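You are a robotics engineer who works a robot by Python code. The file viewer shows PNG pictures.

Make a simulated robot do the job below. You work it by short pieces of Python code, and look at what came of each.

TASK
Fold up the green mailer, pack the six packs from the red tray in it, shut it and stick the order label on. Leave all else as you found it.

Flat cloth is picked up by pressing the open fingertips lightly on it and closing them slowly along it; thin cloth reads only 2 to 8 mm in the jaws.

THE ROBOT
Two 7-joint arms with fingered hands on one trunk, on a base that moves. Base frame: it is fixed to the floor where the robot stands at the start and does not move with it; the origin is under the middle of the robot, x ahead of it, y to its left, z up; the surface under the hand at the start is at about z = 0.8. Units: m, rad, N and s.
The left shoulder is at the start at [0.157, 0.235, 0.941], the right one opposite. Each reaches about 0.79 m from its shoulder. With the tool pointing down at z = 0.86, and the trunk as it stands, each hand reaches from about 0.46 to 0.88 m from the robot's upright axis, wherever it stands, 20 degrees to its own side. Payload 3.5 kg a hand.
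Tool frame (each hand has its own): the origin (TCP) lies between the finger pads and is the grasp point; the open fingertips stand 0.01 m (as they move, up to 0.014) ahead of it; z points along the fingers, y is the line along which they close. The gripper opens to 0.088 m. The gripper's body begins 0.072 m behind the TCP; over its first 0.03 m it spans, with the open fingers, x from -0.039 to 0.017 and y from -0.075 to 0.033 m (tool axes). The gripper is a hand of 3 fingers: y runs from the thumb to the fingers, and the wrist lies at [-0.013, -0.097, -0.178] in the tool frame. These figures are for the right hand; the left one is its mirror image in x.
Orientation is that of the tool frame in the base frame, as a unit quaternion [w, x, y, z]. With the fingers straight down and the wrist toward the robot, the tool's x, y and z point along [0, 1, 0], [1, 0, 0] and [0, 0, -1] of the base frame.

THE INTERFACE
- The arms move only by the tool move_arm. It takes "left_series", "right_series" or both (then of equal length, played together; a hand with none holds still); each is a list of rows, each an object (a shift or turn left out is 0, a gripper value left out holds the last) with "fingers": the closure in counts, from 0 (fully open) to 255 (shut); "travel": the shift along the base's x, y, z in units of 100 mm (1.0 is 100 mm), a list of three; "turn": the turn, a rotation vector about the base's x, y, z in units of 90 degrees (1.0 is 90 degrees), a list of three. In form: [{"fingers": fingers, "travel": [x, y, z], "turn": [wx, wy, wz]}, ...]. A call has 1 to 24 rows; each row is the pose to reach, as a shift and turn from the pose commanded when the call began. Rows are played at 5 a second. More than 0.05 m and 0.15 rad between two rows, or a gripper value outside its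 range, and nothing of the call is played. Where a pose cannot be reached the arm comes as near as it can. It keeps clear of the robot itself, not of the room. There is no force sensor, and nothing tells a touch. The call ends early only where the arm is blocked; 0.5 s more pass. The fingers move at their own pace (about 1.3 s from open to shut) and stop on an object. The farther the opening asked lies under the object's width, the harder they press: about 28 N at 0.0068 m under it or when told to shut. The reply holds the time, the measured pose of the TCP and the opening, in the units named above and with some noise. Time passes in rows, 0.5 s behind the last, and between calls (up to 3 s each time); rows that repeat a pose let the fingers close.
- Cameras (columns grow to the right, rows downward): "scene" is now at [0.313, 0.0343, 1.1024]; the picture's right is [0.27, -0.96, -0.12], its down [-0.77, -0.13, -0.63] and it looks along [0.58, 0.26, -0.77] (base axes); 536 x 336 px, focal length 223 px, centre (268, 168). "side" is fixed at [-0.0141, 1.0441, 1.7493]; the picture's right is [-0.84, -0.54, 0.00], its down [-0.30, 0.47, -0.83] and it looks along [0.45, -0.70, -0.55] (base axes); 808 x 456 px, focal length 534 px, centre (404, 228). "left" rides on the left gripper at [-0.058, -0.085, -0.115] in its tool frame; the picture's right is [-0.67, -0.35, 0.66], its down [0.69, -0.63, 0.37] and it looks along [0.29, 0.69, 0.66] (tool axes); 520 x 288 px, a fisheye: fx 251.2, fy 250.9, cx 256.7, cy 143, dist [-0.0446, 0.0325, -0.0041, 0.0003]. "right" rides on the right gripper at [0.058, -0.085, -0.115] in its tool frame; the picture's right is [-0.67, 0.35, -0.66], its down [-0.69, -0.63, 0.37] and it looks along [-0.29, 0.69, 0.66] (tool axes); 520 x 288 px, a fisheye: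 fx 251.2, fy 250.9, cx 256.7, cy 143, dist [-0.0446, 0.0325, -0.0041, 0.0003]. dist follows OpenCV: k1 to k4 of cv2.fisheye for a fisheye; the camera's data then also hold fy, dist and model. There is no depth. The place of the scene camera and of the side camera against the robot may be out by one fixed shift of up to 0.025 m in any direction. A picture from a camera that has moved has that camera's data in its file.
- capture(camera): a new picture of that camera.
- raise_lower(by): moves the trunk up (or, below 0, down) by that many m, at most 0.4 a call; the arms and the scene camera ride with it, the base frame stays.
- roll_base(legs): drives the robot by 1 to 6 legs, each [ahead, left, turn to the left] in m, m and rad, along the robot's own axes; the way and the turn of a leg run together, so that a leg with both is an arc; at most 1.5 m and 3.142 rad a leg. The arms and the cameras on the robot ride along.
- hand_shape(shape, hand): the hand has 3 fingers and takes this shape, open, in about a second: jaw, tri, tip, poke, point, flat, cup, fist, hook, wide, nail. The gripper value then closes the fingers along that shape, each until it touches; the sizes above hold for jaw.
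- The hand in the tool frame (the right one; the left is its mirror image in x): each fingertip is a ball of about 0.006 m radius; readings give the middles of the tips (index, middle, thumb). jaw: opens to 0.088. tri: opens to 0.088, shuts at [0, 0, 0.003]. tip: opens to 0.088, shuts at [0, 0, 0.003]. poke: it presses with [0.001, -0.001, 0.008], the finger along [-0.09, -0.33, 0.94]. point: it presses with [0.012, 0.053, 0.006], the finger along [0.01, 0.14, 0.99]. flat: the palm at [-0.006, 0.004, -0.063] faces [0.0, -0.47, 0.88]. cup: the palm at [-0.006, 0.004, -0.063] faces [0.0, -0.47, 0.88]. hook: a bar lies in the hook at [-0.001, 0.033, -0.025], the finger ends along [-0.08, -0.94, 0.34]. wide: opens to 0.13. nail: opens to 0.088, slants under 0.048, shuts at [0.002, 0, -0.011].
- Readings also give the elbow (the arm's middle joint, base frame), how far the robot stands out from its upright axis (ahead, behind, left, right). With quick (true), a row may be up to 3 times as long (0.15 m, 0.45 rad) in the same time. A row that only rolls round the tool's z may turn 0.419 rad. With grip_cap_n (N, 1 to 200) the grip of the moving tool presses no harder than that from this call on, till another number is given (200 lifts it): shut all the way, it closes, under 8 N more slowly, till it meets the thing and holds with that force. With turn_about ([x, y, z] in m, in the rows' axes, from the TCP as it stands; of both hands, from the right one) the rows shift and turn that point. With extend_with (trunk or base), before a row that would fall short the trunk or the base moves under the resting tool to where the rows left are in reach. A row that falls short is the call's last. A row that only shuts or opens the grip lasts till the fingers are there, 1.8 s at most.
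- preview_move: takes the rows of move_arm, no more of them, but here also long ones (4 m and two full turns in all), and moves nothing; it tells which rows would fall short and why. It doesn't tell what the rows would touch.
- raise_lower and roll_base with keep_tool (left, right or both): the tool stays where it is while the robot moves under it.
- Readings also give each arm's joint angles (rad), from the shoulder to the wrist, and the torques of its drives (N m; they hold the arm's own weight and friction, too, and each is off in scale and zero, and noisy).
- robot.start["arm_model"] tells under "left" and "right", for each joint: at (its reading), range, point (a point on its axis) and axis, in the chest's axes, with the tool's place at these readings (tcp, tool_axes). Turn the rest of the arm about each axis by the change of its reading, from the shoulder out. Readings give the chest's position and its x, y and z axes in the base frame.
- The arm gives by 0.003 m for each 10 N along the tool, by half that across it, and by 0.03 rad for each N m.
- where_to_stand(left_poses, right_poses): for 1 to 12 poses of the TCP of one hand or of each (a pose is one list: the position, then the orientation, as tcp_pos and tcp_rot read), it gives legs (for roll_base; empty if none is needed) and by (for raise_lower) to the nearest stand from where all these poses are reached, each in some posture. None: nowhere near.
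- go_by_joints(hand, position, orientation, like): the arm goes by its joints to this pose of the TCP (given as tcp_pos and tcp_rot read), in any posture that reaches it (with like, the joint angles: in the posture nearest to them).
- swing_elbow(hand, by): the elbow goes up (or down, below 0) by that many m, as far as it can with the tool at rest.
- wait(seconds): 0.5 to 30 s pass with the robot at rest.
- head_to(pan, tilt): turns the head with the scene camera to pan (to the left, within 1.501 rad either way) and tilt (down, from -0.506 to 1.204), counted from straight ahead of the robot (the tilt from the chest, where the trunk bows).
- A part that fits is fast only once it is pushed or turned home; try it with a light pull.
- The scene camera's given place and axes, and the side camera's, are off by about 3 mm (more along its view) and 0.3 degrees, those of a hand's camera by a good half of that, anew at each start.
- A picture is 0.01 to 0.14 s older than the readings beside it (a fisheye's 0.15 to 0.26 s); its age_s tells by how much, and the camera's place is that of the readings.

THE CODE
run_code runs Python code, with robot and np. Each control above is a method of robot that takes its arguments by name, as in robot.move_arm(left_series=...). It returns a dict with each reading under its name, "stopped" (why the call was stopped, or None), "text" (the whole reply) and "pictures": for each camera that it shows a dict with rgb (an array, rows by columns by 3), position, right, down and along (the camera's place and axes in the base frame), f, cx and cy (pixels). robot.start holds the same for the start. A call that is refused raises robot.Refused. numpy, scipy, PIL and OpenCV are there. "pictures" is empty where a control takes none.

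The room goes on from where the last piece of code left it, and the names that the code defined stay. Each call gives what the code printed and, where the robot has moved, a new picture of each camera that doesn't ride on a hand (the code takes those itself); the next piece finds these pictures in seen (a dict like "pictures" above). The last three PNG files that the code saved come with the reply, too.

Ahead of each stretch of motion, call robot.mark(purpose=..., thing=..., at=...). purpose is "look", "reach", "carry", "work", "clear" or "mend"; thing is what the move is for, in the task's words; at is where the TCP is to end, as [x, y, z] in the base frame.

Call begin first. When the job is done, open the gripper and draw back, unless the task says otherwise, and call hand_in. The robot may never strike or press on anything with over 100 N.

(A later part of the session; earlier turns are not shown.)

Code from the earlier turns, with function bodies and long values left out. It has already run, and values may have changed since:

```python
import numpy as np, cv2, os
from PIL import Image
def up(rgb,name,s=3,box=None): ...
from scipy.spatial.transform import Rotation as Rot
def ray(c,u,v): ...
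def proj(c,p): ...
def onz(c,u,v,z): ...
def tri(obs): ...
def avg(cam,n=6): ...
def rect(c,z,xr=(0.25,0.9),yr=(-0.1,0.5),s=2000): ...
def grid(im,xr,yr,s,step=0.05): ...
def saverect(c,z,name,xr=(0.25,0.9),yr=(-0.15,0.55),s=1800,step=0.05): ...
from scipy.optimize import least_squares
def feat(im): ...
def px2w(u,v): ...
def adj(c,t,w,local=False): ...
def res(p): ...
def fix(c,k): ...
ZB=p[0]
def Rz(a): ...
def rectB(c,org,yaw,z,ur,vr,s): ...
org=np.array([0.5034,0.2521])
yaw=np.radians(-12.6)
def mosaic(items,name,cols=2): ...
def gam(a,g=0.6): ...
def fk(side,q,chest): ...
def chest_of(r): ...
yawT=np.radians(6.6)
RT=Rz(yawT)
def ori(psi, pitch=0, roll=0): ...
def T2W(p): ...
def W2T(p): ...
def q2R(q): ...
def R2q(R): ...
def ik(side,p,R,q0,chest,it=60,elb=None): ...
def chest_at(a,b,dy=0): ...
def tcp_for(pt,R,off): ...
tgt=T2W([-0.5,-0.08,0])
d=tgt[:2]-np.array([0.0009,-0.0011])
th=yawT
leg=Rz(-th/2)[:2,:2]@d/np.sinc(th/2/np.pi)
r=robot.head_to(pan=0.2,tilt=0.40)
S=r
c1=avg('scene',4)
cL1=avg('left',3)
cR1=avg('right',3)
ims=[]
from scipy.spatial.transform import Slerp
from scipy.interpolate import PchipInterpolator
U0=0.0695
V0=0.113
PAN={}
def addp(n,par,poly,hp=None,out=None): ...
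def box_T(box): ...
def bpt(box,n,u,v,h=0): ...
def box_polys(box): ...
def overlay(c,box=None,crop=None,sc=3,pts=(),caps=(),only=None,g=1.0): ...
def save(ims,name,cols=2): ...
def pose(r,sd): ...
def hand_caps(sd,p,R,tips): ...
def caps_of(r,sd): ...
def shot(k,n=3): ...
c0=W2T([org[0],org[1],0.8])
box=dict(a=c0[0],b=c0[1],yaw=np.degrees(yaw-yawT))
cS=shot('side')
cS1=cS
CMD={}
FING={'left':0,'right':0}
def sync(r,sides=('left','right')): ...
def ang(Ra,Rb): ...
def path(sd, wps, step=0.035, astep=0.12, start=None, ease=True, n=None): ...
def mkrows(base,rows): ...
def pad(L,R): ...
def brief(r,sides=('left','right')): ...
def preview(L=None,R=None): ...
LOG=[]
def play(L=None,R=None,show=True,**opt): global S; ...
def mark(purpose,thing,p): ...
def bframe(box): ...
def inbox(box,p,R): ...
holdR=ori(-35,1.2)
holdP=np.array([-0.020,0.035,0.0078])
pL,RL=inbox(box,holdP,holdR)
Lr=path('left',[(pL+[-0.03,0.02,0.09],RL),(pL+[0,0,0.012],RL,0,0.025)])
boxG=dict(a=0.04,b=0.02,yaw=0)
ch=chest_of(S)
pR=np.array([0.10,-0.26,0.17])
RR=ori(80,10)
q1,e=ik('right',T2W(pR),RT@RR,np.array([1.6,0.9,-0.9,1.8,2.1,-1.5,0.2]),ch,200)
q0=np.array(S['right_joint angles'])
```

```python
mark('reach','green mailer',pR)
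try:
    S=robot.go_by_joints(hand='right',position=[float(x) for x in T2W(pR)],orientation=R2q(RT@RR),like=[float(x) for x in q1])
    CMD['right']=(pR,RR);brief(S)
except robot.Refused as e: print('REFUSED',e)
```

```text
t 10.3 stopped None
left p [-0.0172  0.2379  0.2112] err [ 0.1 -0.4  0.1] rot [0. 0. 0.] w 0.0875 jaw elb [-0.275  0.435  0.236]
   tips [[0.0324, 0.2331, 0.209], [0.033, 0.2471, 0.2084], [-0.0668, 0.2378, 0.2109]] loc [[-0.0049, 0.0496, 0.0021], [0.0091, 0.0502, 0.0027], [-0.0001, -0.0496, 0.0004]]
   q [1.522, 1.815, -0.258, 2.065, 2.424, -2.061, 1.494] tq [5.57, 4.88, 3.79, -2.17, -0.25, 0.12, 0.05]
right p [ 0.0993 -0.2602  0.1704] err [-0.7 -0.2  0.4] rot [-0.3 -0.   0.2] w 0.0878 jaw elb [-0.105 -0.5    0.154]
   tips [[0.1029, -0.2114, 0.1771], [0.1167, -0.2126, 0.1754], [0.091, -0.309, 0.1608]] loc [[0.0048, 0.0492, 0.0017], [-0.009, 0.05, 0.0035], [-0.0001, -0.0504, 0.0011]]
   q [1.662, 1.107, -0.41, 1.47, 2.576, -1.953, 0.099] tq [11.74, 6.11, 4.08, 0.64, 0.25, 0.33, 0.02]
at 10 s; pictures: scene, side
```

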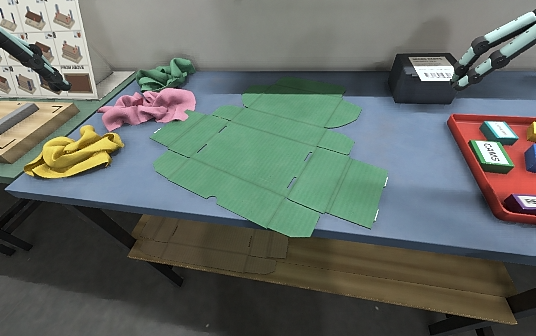

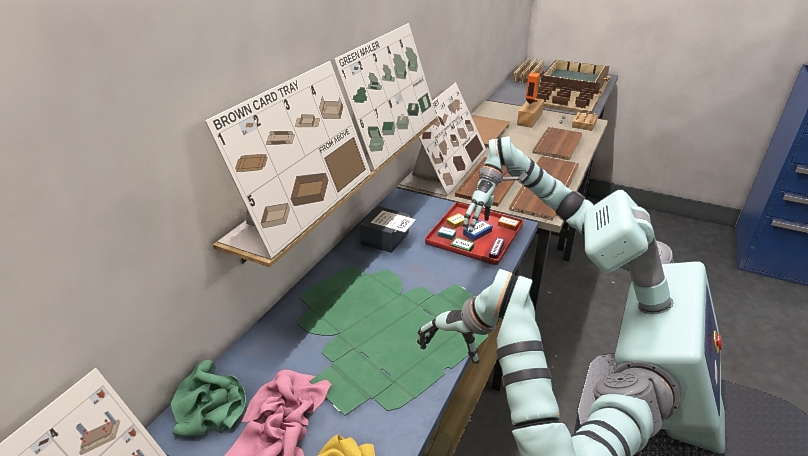

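```python
S=robot.hand_shape(shape='flat',hand='right');brief(S,['right'])
cRf=shot('right')
mark('reach','green mailer',pL)
Lr=path('left',[(pL+[-0.03,0.02,0.09],RL),(pL+[0,0,0.014],RL,0,0.025),(pL+[0,0,-0.0015],RL,0,0.006)])
play(L=Lr)
cS=shot('side');c=shot('scene');cL=shot('left')
save([overlay(cRf,None,None,2),overlay(cS,None,(440,130,540,260),4.5,caps=caps_of(S,'right')),overlay(cL,box,None,2,caps=caps_of(S,'left')[3:]),overlay(c,None,(416,0,536,140),4)],'a.png')
```

```text
t 11.2 stopped None
right p [ 0.0994 -0.2604  0.1703] err [-0.6 -0.4  0.3] rot [-0.3 -0.   0.2] w 0.0 flat elb [-0.105 -0.5    0.154]
   tips [[0.1022, -0.1868, 0.1975], [0.1225, -0.182, 0.1974], [0.0655, -0.2181, 0.2141]] loc [[0.0098, 0.0765, -0.0145], [-0.0094, 0.0846, -0.0129], [0.0406, 0.0427, -0.0371]]
   q [1.662, 1.107, -0.41, 1.47, 2.576, -1.953, 0.099] tq [12.18, 5.66, 4.32, 0.46, 0.23, 0.37, 0.06]
t 14.4 stopped None
left p [0.1457 0.1063 0.0107] err [-0.8  1.8  3.9] rot [-0.  -0.5  0.2] w 0.0875 jaw elb [-0.114  0.313  0.022]
   tips [[0.1709, 0.0632, 0.0099], [0.1838, 0.0725, 0.0091], [0.1165, 0.1463, 0.009]] loc [[-0.0049, 0.0496, 0.0021], [0.011, 0.0496, 0.003], [-0.0001, -0.0496, 0.0004]]
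   q [1.271, 0.824, -0.192, 1.639, 1.864, -1.929, 0.372] tq [8.96, 4.16, 1.68, 1.38, -0.07, -0.21, 0.0]
EXTRA ["left joints allow a turn about the tool's z of: [1.222, -1.92]"]
at 14 s; pictures: scene, side, a.png
```

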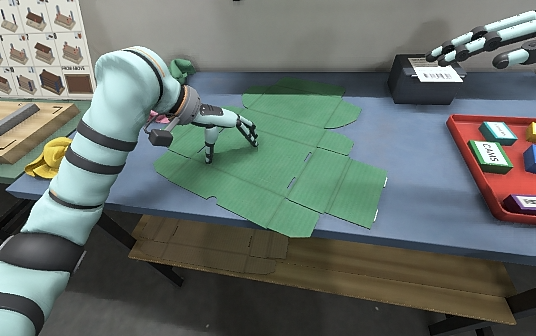

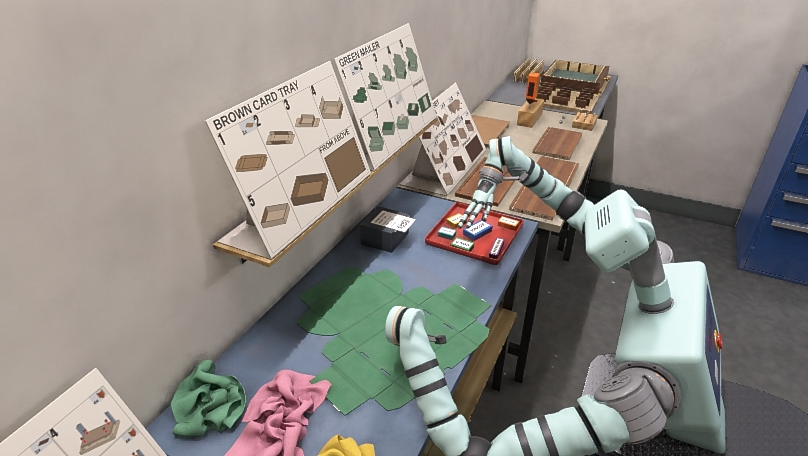

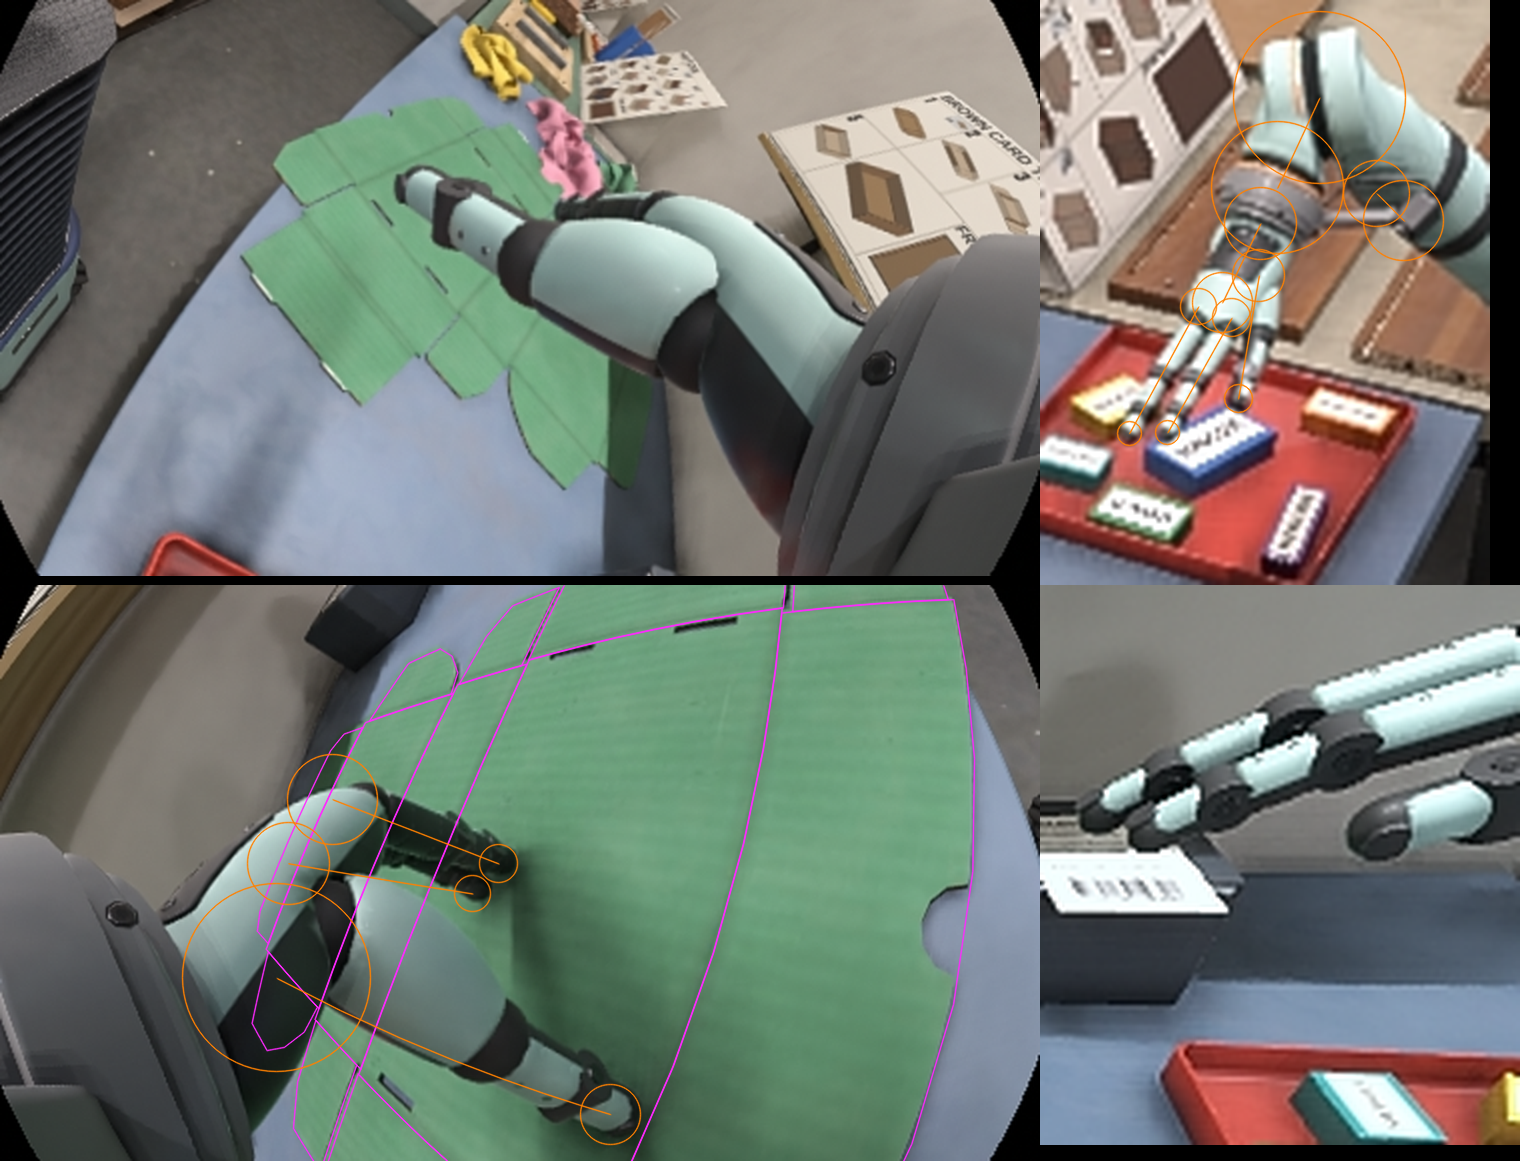

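```python
ZF=0.002
box['w']=0.0015
holdP=np.array([-0.020,0.035,0.0088-box['w']])
W1=dict(box,a=0.144,b=0.040,yaw=-18);W2=dict(box,a=0.11,b=0.022,yaw=-11);boxG=dict(box,a=0.04,b=0.02,yaw=0)
mark('work','green mailer',inbox(boxG,holdP,holdR)[0])
Lr=path('left',[inbox(box,holdP,holdR),inbox(W1,holdP,holdR),inbox(W2,holdP,holdR)],step=0.010,astep=0.04)
play(L=Lr)
cS=shot('side');c=shot('scene');cL=shot('left')
save([overlay(c,W2,(60,60,440,280),3),overlay(cL,W2,None,2)],'a.png',1)
```

```text
t 16.6 stopped None
left p [0.0967 0.0611 0.0105] err [-0.4  0.9  1.7] rot [-0.4 -0.3 -0.3] w 0.0821 jaw elb [-0.118  0.323  0.024]
   tips [[0.1274, 0.0218, 0.0099], [0.1377, 0.0315, 0.0092], [0.062, 0.0959, 0.0082]] loc [[-0.0049, 0.0496, 0.0021], [0.0092, 0.0497, 0.0028], [-0.001, -0.0492, 0.0008]]
   q [1.239, 0.862, -0.29, 1.93, 1.773, -1.892, 0.745] tq [9.32, 4.88, 1.96, 0.94, 0.56, -0.17, 0.11]
EXTRA ["left joints allow a turn about the tool's z of: [1.396, -1.571]"]
at 17 s; pictures: scene, side, a.png
```

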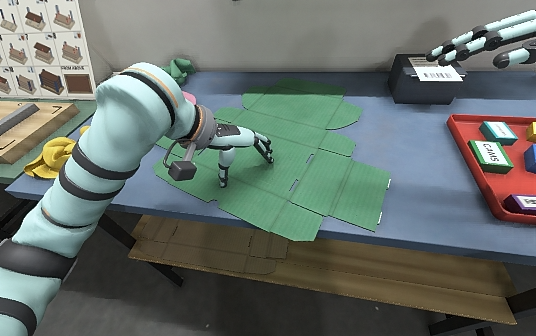

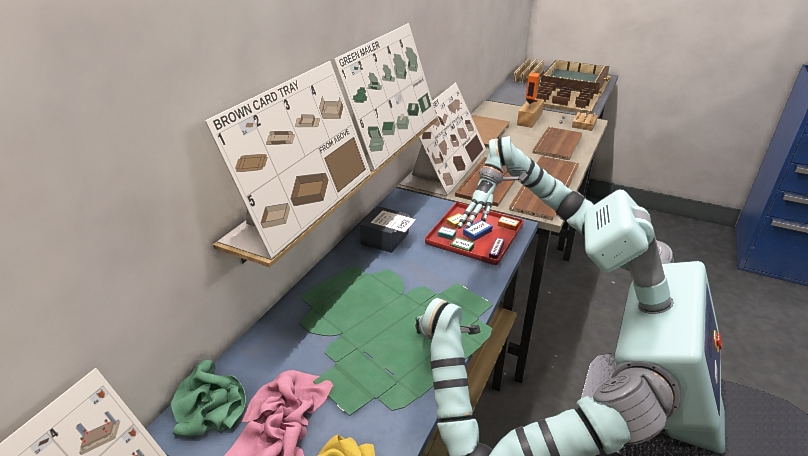

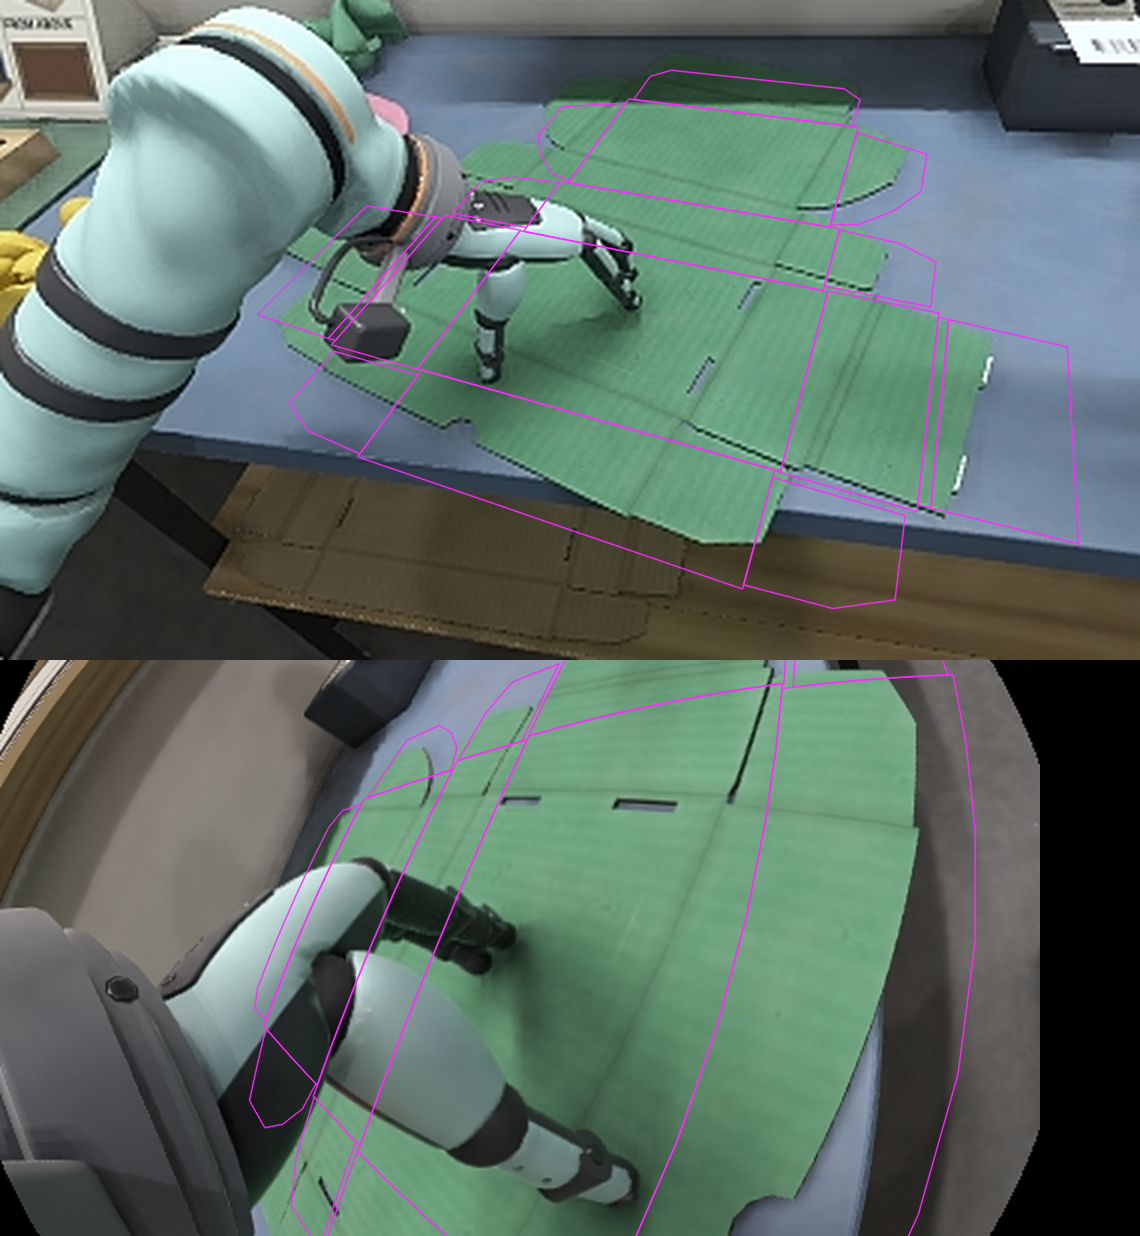

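```python
from scipy.ndimage import map_coordinates
def green(c):
    f=cv2.GaussianBlur(np.asarray(c['rgb'],np.float32),(0,0),0.6);return (f[...,1]-np.maximum(f[...,0],f[...,2]))/(f.sum(-1)+20)
def silh(box,c,sc=2):
    H,W=c['rgb'].shape[:2];m=np.zeros((H*sc,W*sc),np.uint8)
    for n,pl in box_polys(box).items():
        q=np.vstack([np.linspace(pl[i],pl[(i+1)%len(pl)],6,endpoint=False) for i in range(len(pl))])
        if ((T2W(q)-c['position'])@c['along']).min()<0.0: continue
        cv2.fillPoly(m,[np.round((proj(c,T2W(q))*sc-0.5)*8).astype(np.int32)],1,8,3)
    return cv2.morphologyEx(m,cv2.MORPH_CLOSE,np.ones((5,5),np.uint8))
def fit_sil(box,cams,keys,rad=(8,5,3,2),th=0.045,verbose=True):
    box=dict(box);scl=np.array([0.001 if k in('a','b','w') else 1. for k in keys]);Gs=[green(c) for c in cams]
    for rr in rad:
        obs=[]
        for c,G in zip(cams,Gs):
            m=silh(box,c);H,W=G.shape;Ts=box_T(box)
            for n in PAN:
                pl=PAN[n]['poly']
                for i in range(len(pl)):
                    a,b=pl[i],pl[(i+1)%len(pl)];k=max(1,int(np.linalg.norm(b-a)/0.008))
                    for t in (np.arange(k)+0.5)/k:
                        l=a+t*(b-a);w=lambda l:T2W(Ts[n][:3,:3]@l+Ts[n][:3,3])
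                        if (w(l)-c['position'])@c['along']<0.02: continue
                        x=proj(c,w(l));d=proj(c,w(l+1e-3*(b-a)))-x;d/=np.linalg.norm(d)+1e-12;nr=np.array([d[1],-d[0]])
                        if not(10<x[0]<W-10 and 10<x[1]<H-10): continue
                        ins=[m[int((x[1]+s_*nr[1])*2),int((x[0]+s_*nr[0])*2)] for s_ in(-2.5,2.5)]
                        if ins[0]==ins[1]: continue
                        if ins[1]: nr=-nr
                        ss=np.arange(-rr-1.5,rr+1.51,0.25);g=map_coordinates(G,[x[1]+ss*nr[1]-0.5,x[0]+ss*nr[0]-0.5],order=1)
                        hi=np.percentile(g,90);lo=np.percentile(g,10)
                        if hi<th+0.02 or lo>th-0.015: continue
                        mid=(hi+lo)/2;cr=np.where((g[:-1]>mid)&(g[1:]<=mid))[0]
                        if len(cr)!=1: continue
                        j=cr[0];s0=ss[j]+0.25*(g[j]-mid)/(g[j]-g[j+1]);obs.append((c,n,l,nr,x+s0*nr))
        def res(p):
            b=dict(box);b.update({k:v for k,v in zip(keys,p*scl)});Ts=box_T(b)
            return np.array([(proj(c,T2W(Ts[n][:3,:3]@l+Ts[n][:3,3]))-x)@nr for c,n,l,nr,x in obs])
        sol=least_squares(res,np.array([box.get(k,0) for k in keys])/scl,loss='cauchy',f_scale=max(0.6,rr/4))
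        box.update({k:float(v) for k,v in zip(keys,sol.x*scl)})
    if verbose: print({k:round(box[k],4) for k in keys},len(obs),'med',np.round(np.median(np.abs(sol.fun)),2))
    return box
b0=fit_sil(box,[fix(c1,'scene'),cS1,fix(cL1,'left'),fix(cR1,'right')],['a','b','yaw','w'])
box=fit_sil(b0,[c,cS,cL],['a','b','yaw'])
cR=shot('right')
save([overlay(cS1,None,(240,340,370,450),6),overlay(cS,None,(240,340,370,450),6),overlay(fix(cL1,'left'),None,(200,70,330,180),6),overlay(cRf,None,(230,30,360,140),6)],'a.png')
```

```text
{'a': 0.1533, 'b': 0.0656, 'yaw': -19.7015, 'w': 0.0014} 640 med 0.32
{'a': 0.1476, 'b': 0.0606, 'yaw': -18.8816} 456 med 0.29
at 17 s; pictures: a.png
```

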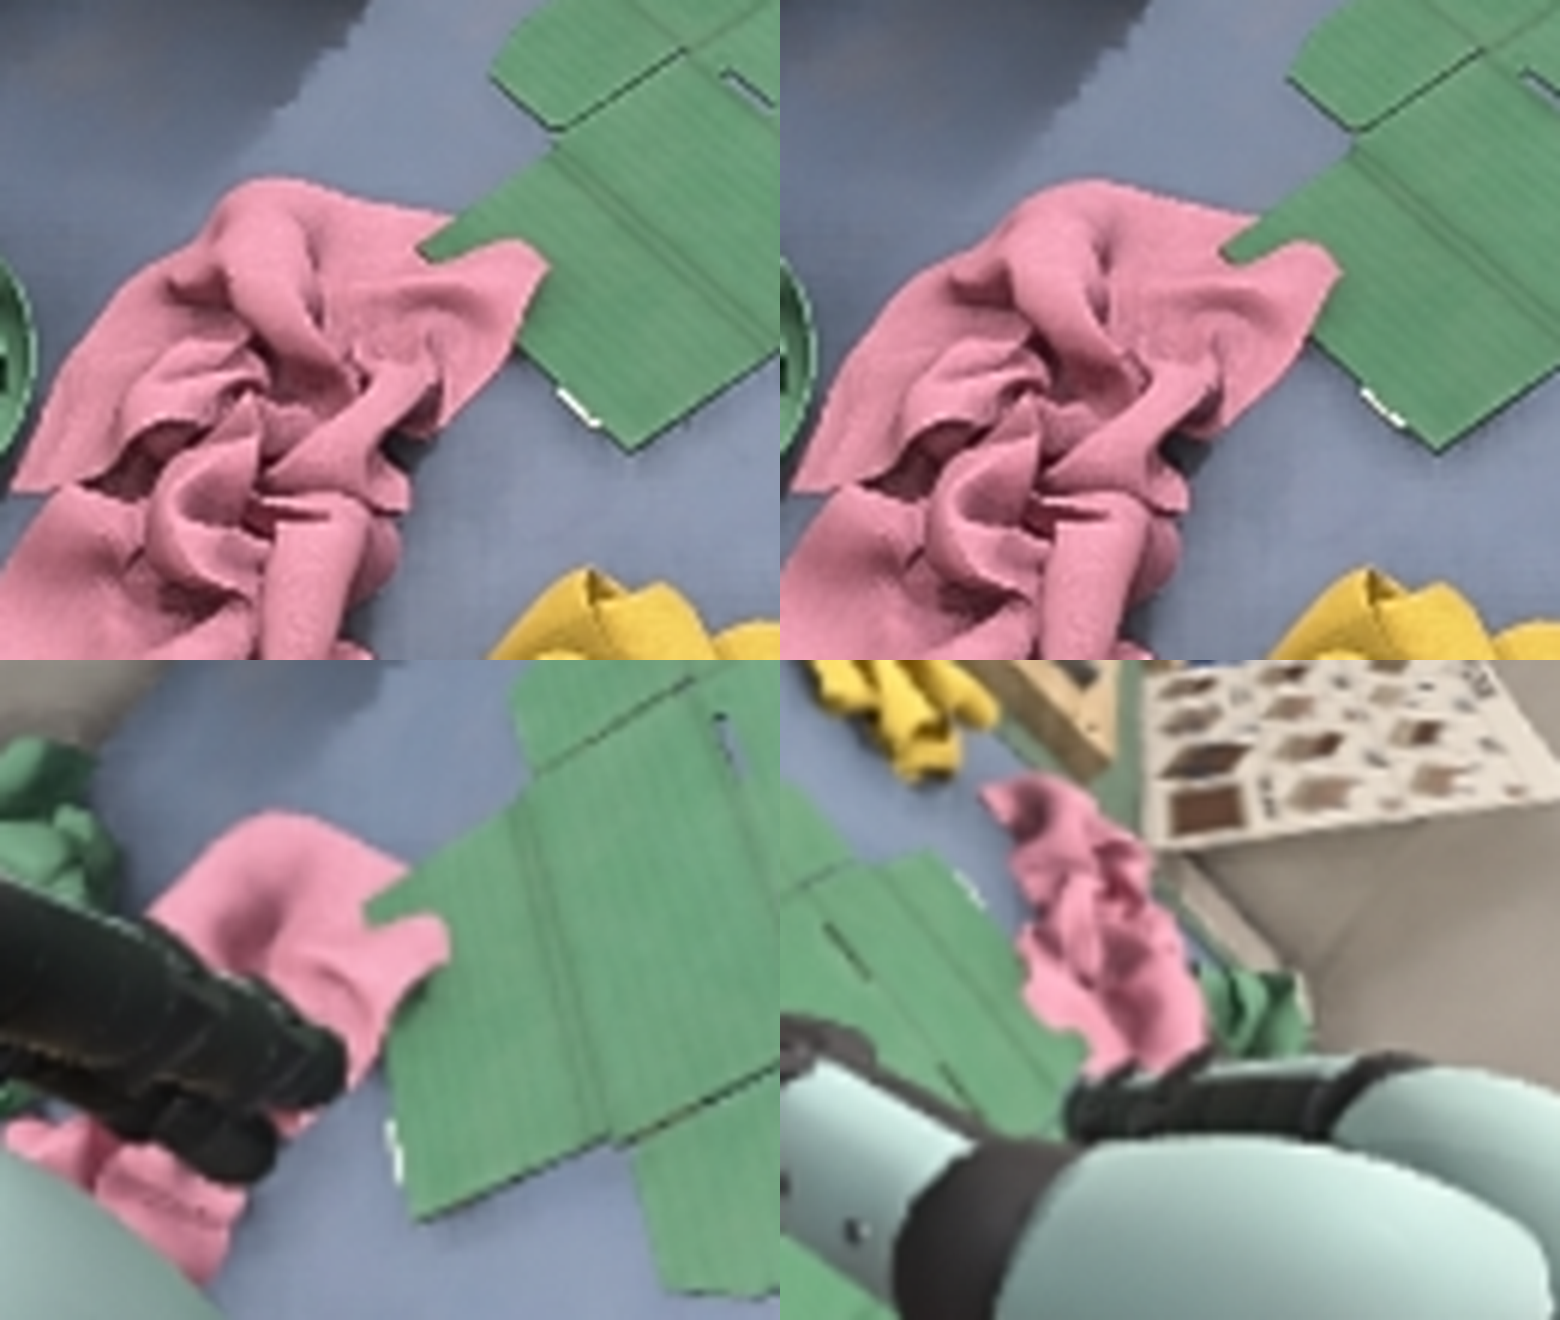

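```python
def tobox(box,p,R):
    o,Rb=bframe(box);return Rb.T@(p-o),Rb.T@R
hp,hR=tobox(box,*CMD['left']);hp[2]=0.0048-box['w'];print(hp)
W2=dict(box,a=0.132,b=0.035,yaw=-13)
mark('work','green mailer',inbox(W2,hp,hR)[0])
Lr=path('left',[inbox(box,hp,hR)],step=0.003,ease=False)
Lr+=path('left',[inbox(W2,hp,hR)],step=0.006,astep=0.025,start=Lr[-1])
play(L=Lr)
cS=shot('side');c=shot('scene');cL=shot('left')
bA=fit_sil(box,[c,cS],['a','b','yaw']);bB=fit_sil(W2,[c,cS],['a','b','yaw'])
save([overlay(c,W2,(60,60,440,280),3)],'a.png',1)
```

```text
[-0.0477 -0.0168  0.0034]
t 18.9 stopped None
left p [0.0823 0.0318 0.0104] err [0.5 2.4 5.6] rot [ 0.1 -0.5 -0. ] w 0.0802 jaw elb [-0.111  0.308  0.024]
   tips [[0.1171, -0.004, 0.0096], [0.1271, 0.0054, 0.0089], [0.0441, 0.0627, 0.0083]] loc [[-0.0049, 0.0496, 0.0021], [0.0087, 0.0512, 0.0029], [-0.001, -0.0492, 0.0008]]
   q [1.283, 0.833, -0.38, 2.012, 1.684, -1.932, 0.986] tq [6.57, 2.56, -0.75, 0.31, 0.96, 0.26, 0.14]
EXTRA ["left joints allow a turn about the tool's z of: [1.745, -1.396]"]
{'a': 0.1432, 'b': 0.053, 'yaw': -18.0243} 372 med 0.29
{'a': 0.1432, 'b': 0.053, 'yaw': -18.0243} 372 med 0.29
at 23 s; pictures: scene, side, a.png
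```

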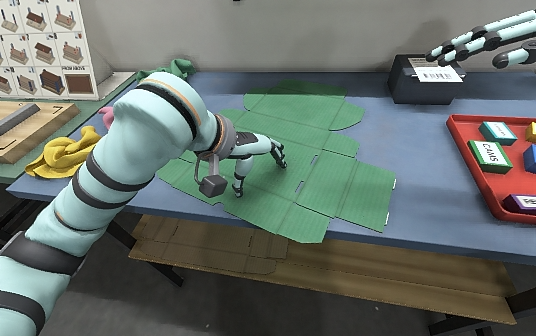

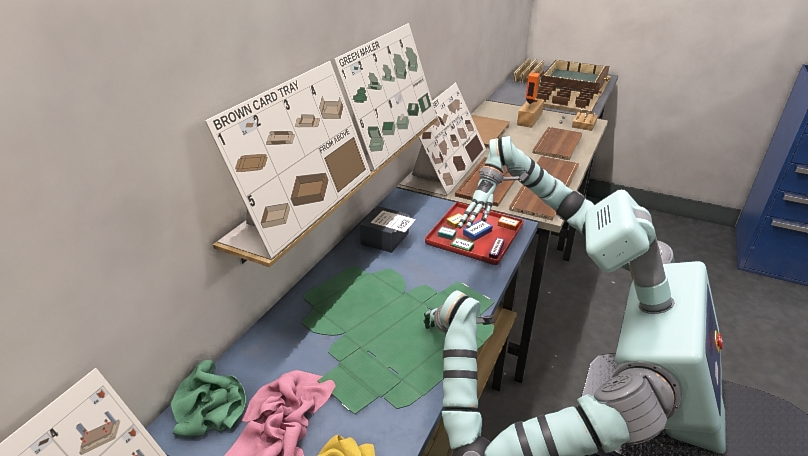

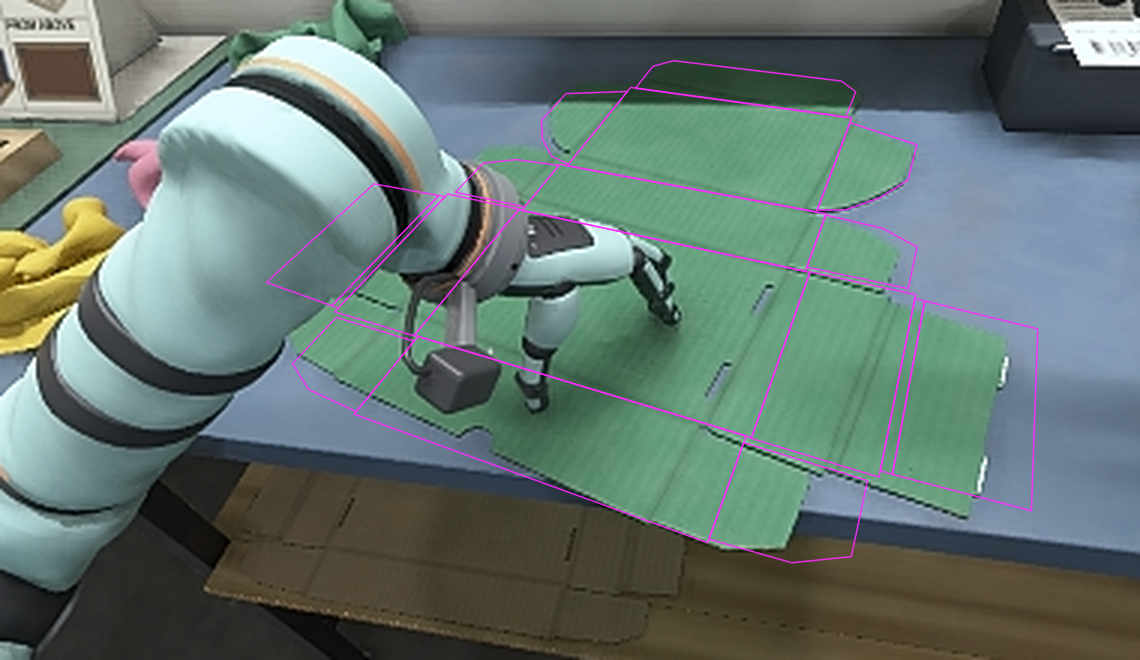

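```python
box=bA
pH,RH=inbox(box,[0.015,0.02,0.024],ori(-45,0))
mark('reach','green mailer',pH-[0,0,0.015])
p0_,R0_=CMD['left']
Lr=path('left',[(p0_+[0.002,0.001,0.016],R0_,0,0.012),(pH,RH,130)],step=0.02)
play(L=Lr)
S=robot.swing_elbow(hand='left',by=0.10);brief(S,['left'])
FT=np.array([-0.0094,0.0846,-0.0129])
def tip_pose(pt,R,off): return np.asarray(pt,float)-R@np.asarray(off,float),R
def arcF(box,th,r=0.05,v=-0.06,gap=0.0085):
    return bpt(dict(box,F=th),'F',-U0-r,v,-gap)
Ra=ori(40,25)
pt0=bpt(box,'F',-0.1275,-0.097,-0.014);print(pt0)
Rr=path('right',[tip_pose(pt0+[-0.07,-0.06,0.06],ori(50,22),FT),tip_pose(pt0+[-0.03,-0.02,-0.003],Ra,FT),tip_pose(pt0,Ra,FT)])
preview(R=Rr+[tip_pose(arcF(box,t),ori(40,15),FT)+(0,) for t in(45,90,130)])
ch=chest_of(S);q=np.array(S['right_joint angles'])
for p,R,f in Rr[::3]+Rr[-1:]+[tip_pose(arcF(box,t),ori(40,15),FT)+(0,) for t in(45,90,130)]:
    q,e=ik('right',T2W(p),RT@R,q,ch);print(np.round(p,3),round(e,4),np.round(q,2),np.round(W2T(fk('right',q,ch)[2][[3,5]]),3).tolist())
```

```text
t 25.7 stopped None
left p [0.1623 0.0683 0.0268] err [-1.3  1.   1.4] rot [-0.   0.2 -0.1] w 0.0423 jaw elb [-0.082  0.278  0.049]
   tips [[0.1705, 0.0423, 0.0239], [0.1825, 0.0472, 0.0232], [0.1499, 0.0931, 0.026]] loc [[-0.0044, 0.0269, 0.0029], [0.0085, 0.028, 0.0035], [0.0001, -0.0277, 0.0008]]
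   q [1.436, 0.756, -0.281, 1.468, 1.95, -1.984, 0.274] tq [14.94, 5.34, 3.89, 1.96, 0.15, 0.33, 0.05]
EXTRA ["left joints allow a turn about the tool's z of: [1.047, -2.793]"]
t 27.0 stopped None
left p [0.162  0.0683 0.0266] err [-1.6  1.   1.2] rot [ 0.1  0.1 -0.1] w 0.0422 jaw elb [-0.095  0.331  0.15 ]
   tips [[0.1703, 0.0423, 0.0236], [0.1823, 0.0472, 0.023], [0.1496, 0.0931, 0.0259]] loc [[-0.0044, 0.0269, 0.0029], [0.0085, 0.028, 0.0035], [0.0001, -0.0277, 0.0008]]
   q [1.71, 1.105, -0.942, 1.485, 2.157, -1.395, 0.038] tq [13.69, 4.41, 5.92, 0.5, 0.13, 0.26, 0.08]
[-0.0081  0.0002 -0.0126]
PREVIEW 18 right hand would fall short: row 6, 7, 8, 9, 10, 11, 12, 13, 14, 15, 16 (row 6: joint 4 at its end (1 is at the shoulder); short by 0.007 m and 0.017 rad; another posture of the arm reaches the last pose; with extend_with the robot looks for a place from which the rows are in reach)
right fingertips at the last pose, as now bent (base frame): [[0.421, 0.198, 0.852], [0.441, 0.192, 0.849], [0.379, 0.188, 0.862]]
[ 0.081 -0.255  0.166] 0.0 [ 1.6   1.13 -0.37  1.58  2.54 -1.89  0.14] [[-0.112, -0.51, 0.139], [0.068, -0.383, 0.323]]
[-0.036 -0.215  0.125] 0.0 [ 1.26  1.3  -0.16  2.24  2.28 -1.48  0.45] [[-0.173, -0.564, 0.114], [-0.073, -0.347, 0.274]]
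[-0.107 -0.168  0.072] 0.0771 [ 1.14  1.27 -0.17  2.5   1.82 -1.37  0.95] [[-0.181, -0.565, 0.088], [-0.125, -0.318, 0.223]]
[-0.132 -0.118  0.013] 0.1734 [ 0.99  0.85 -0.48  2.5   1.32 -1.86  1.39] [[-0.167, -0.494, -0.032], [-0.121, -0.25, 0.114]]
[-0.102 -0.062 -0.063] 0.054 [ 0.76  0.41 -0.82  2.5   0.59 -1.86  1.15] [[-0.232, -0.39, -0.137], [-0.196, -0.165, 0.038]]
[-0.069 -0.038 -0.06 ] 0.0 [ 0.85  0.35 -0.79  2.48  0.61 -1.82  1.13] [[-0.208, -0.367, -0.13], [-0.185, -0.153, 0.06]]
[-0.047 -0.013 -0.004] 0.0 [ 1.38  0.43 -0.82  2.33  1.21 -2.13  1.64] [[-0.085, -0.345, -0.015], [-0.146, -0.112, 0.143]]
[-0.016 -0.023  0.017] 0.0 [ 1.54  0.61 -0.86  2.27  1.27 -1.89  1.6 ] [[-0.063, -0.379, 0.045], [-0.114, -0.123, 0.164]]
[ 0.017 -0.034  0.011] 0.0 [ 1.5   0.65 -0.82  2.2   1.22 -1.77  1.44] [[-0.069, -0.395, 0.039], [-0.082, -0.133, 0.157]]
at 27 s; pictures: scene, side
```

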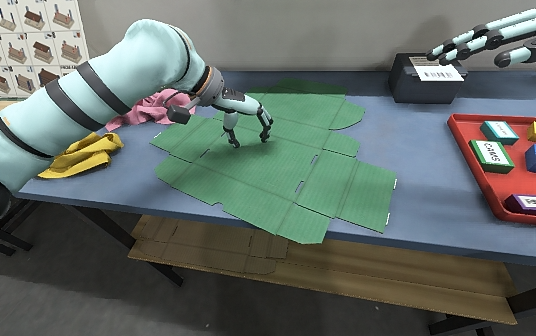

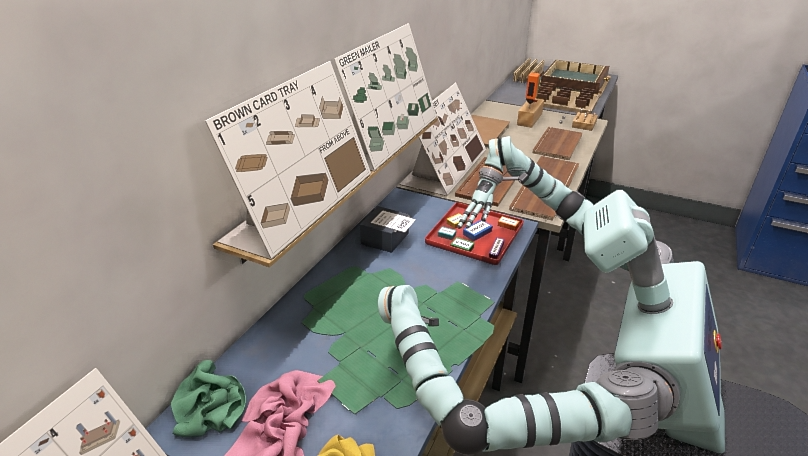

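```python
mark('reach','green mailer front wall',pt0)
S=robot.roll_base(legs=[[-0.05,0,0]],keep_tool='left');sync(S);brief(S);print(S['robot x, y, heading'],W2T([*S['robot x, y, heading'][:2],0.8]))
cS=shot('side');c=shot('scene');cL=shot('left');cR=shot('right')
box=fit_sil(box,[c,cS,cL,cR],['a','b','yaw'])
def simq(sd,rows,every=3):
    ch=chest_of(S);q=np.array(S[sd+'_joint angles'])
    for i,(p,R,f) in enumerate(rows):
        q,e=ik(sd,T2W(p),RT@R,q,ch,30)
        if i%every==0 or i==len(rows)-1: print(i,np.round(p,3),round(e,4),np.round(q,2),np.round(W2T(fk(sd,q,ch)[2][[3,5]]),3).tolist())
Ra=ori(35,28)
pt0=bpt(box,'F',-0.1275,-0.097,-0.015);print(pt0)
Rr=path('right',[tip_pose([0.0,-0.06,0.10],ori(55,20),FT),tip_pose(pt0+[-0.028,-0.012,0.03],ori(40,26),FT),tip_pose(pt0+[-0.022,-0.012,-0.002],Ra,FT,)+(0,0.02),tip_pose(pt0,Ra,FT)+(0,0.01)])
X=Rr+[tip_pose(arcF(box,t),ori(35,20),FT)+(0,) for t in(45,90,130)]
preview(R=X);simq('right',X,2)
```

```text
t 28.7 stopped None
left p [0.1645 0.0687 0.0238] err [0. 0. 0.] rot [0. 0. 0.] w 0.0422 jaw elb [-0.124  0.289  0.147]
   tips [[0.1727, 0.0428, 0.0208], [0.1847, 0.0476, 0.0202], [0.1521, 0.0935, 0.0231]] loc [[-0.0044, 0.0269, 0.0029], [0.0085, 0.028, 0.0035], [0.0001, -0.0277, 0.0008]]
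   q [1.77, 0.951, -0.937, 1.169, 2.183, -1.473, -0.103] tq [15.7, 4.91, 5.12, 0.75, 0.14, 0.38, 0.06]
right p [ 0.0528 -0.2602  0.1684] err [0. 0. 0.] rot [0. 0. 0.] w 0.0805 flat elb [-0.155 -0.501  0.151]
   tips [[0.056, -0.1837, 0.2025], [0.0767, -0.1778, 0.1993], [0.0257, -0.2147, 0.2161]] loc [[0.01, 0.0806, -0.0207], [-0.0094, 0.0893, -0.016], [0.0345, 0.0477, -0.0402]]
   q [1.66, 1.108, -0.41, 1.471, 2.576, -1.953, 0.101] tq [12.52, 6.0, 4.58, 0.85, 0.37, 0.4, 0.11]
[-0.1803, 0.0304, 0.113] [-0.5508 -0.0768  0.    ]
{'a': 0.1438, 'b': 0.0524, 'yaw': -17.8968} 628 med 0.36
[-0.0073 -0.0007 -0.0136]
PREVIEW 18 every row is in reach
right fingertips at the last pose, as now bent (base frame): [[0.421, 0.199, 0.853], [0.44, 0.191, 0.851], [0.377, 0.192, 0.859]]
0 [ 0.045 -0.25   0.163] 0.0 [ 1.62  1.09 -0.38  1.53  2.51 -1.9   0.13] [[-0.152, -0.5, 0.138], [0.032, -0.377, 0.321]]
2 [ 0.009 -0.2    0.133] 0.0001 [ 1.47  1.09 -0.34  1.87  2.23 -1.63  0.33] [[-0.164, -0.511, 0.106], [-0.026, -0.333, 0.283]]
4 [-0.025 -0.152  0.094] 0.0001 [ 1.37  1.06 -0.39  2.17  1.86 -1.44  0.63] [[-0.17, -0.511, 0.079], [-0.083, -0.286, 0.235]]
6 [-0.057 -0.108  0.05 ] 0.0001 [ 1.33  0.96 -0.54  2.38  1.43 -1.44  1.03] [[-0.163, -0.492, 0.049], [-0.138, -0.238, 0.182]]
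8 [-0.089 -0.063 -0.006] 0.0001 [ 1.25  0.74 -0.79  2.5   0.98 -1.68  1.39] [[-0.16, -0.441, -0.01], [-0.195, -0.185, 0.117]]
10 [-0.094 -0.047 -0.057] 0.0 [ 1.11  0.61 -0.96  2.46  0.6  -1.72  1.47] [[-0.189, -0.417, -0.063], [-0.219, -0.158, 0.057]]
12 [-0.083 -0.039 -0.066] 0.0001 [ 1.09  0.57 -0.98  2.41  0.52 -1.7   1.47] [[-0.193, -0.408, -0.071], [-0.214, -0.146, 0.045]]
14 [-0.069 -0.032 -0.065] 0.0001 [ 1.12  0.56 -0.96  2.36  0.53 -1.67  1.45] [[-0.186, -0.404, -0.066], [-0.2, -0.14, 0.047]]
16 [-0.016 -0.016  0.01 ] 0.0 [ 1.38  0.46 -0.73  2.15  1.03 -1.89  1.41] [[-0.132, -0.355, -0.012], [-0.133, -0.114, 0.144]]
17 [ 0.017 -0.027  0.004] 0.0 [ 1.37  0.51 -0.7   2.07  1.   -1.74  1.29] [[-0.133, -0.369, -0.009], [-0.1, -0.124, 0.138]]
at 29 s; pictures: scene, side
```

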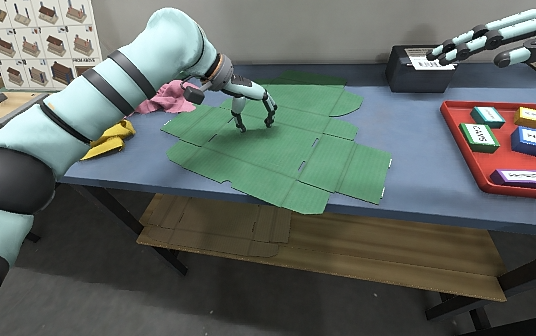

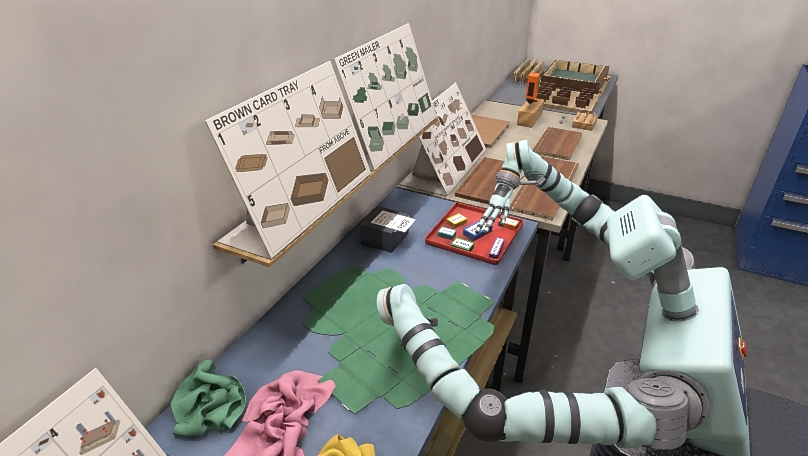

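```python
FT=np.array([-0.0094,0.0893,-0.016])
Ra=ori(35,24)
pt0=bpt(box,'F',-0.1285,-0.104,-0.0145);print(pt0)
Rr=path('right',[tip_pose([0.005,-0.05,0.10],ori(55,18),FT),tip_pose(pt0+[-0.024,-0.008,0.03],ori(40,23),FT),tip_pose(pt0+[-0.021,-0.009,-0.001],Ra,FT,)+(0,0.02),tip_pose(pt0,Ra,FT)+(0,0.01)])
pH,RH=inbox(box,[0.013,0.02,0.0093-box['w']],ori(-45,2.2))
Lr=path('left',[(pH,RH)],step=0.003)
mark('reach','green mailer front wall',Rr[-1][0])
play(L=Lr,R=Rr)
c=shot('scene');cR=shot('right');cL=shot('left')
edge=[[0,b,0] for b in np.arange(-0.3,0.3,0.02)]
save([overlay(c,box,(180,90,420,260),4,pts=edge),overlay(cR,box,None,2.5,pts=edge,caps=caps_of(S,'right')[3:])],'a.png',1)
```

```text
[-0.0104 -0.007  -0.0131]
t 32.0 stopped None
left p [0.1625 0.0678 0.0128] err [0.1 0.3 3.5] rot [ 0.4 -0.1  0.2] w 0.0435 jaw elb [-0.128  0.298  0.134]
   tips [[0.1709, 0.0418, 0.0108], [0.1829, 0.0467, 0.0103], [0.1499, 0.0924, 0.0111]] loc [[-0.0044, 0.0269, 0.0029], [0.0085, 0.028, 0.0035], [0.0001, -0.0277, 0.0008]]
   q [1.717, 0.967, -0.918, 1.218, 2.145, -1.4, -0.122] tq [12.05, 4.54, 3.52, 0.97, 0.06, -0.03, 0.03]
right p [-0.0785 -0.0422 -0.0629] err [-1.2  0.2  1.2] rot [-0.1 -0.3 -0.1] w 0.0805 flat elb [-0.206 -0.392 -0.086]
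   tips [[-0.031, 0.0035, -0.0111], [-0.0118, -0.0068, -0.0117], [-0.0761, 0.0012, -0.0071]] loc [[0.01, 0.0806, -0.0207], [-0.0094, 0.0893, -0.016], [0.0339, 0.0473, -0.0401]]
   q [1.042, 0.492, -0.86, 2.403, 0.653, -1.812, 1.379] tq [7.91, 0.88, 3.14, 3.1, -0.36, -0.04, 0.06]
EXTRA ["left joints allow a turn about the tool's z of: [0.698, -2.793]", "right joints allow a turn about the tool's z of: [1.047, -5.411]"]
at 32 s; pictures: scene, side, a.png
```

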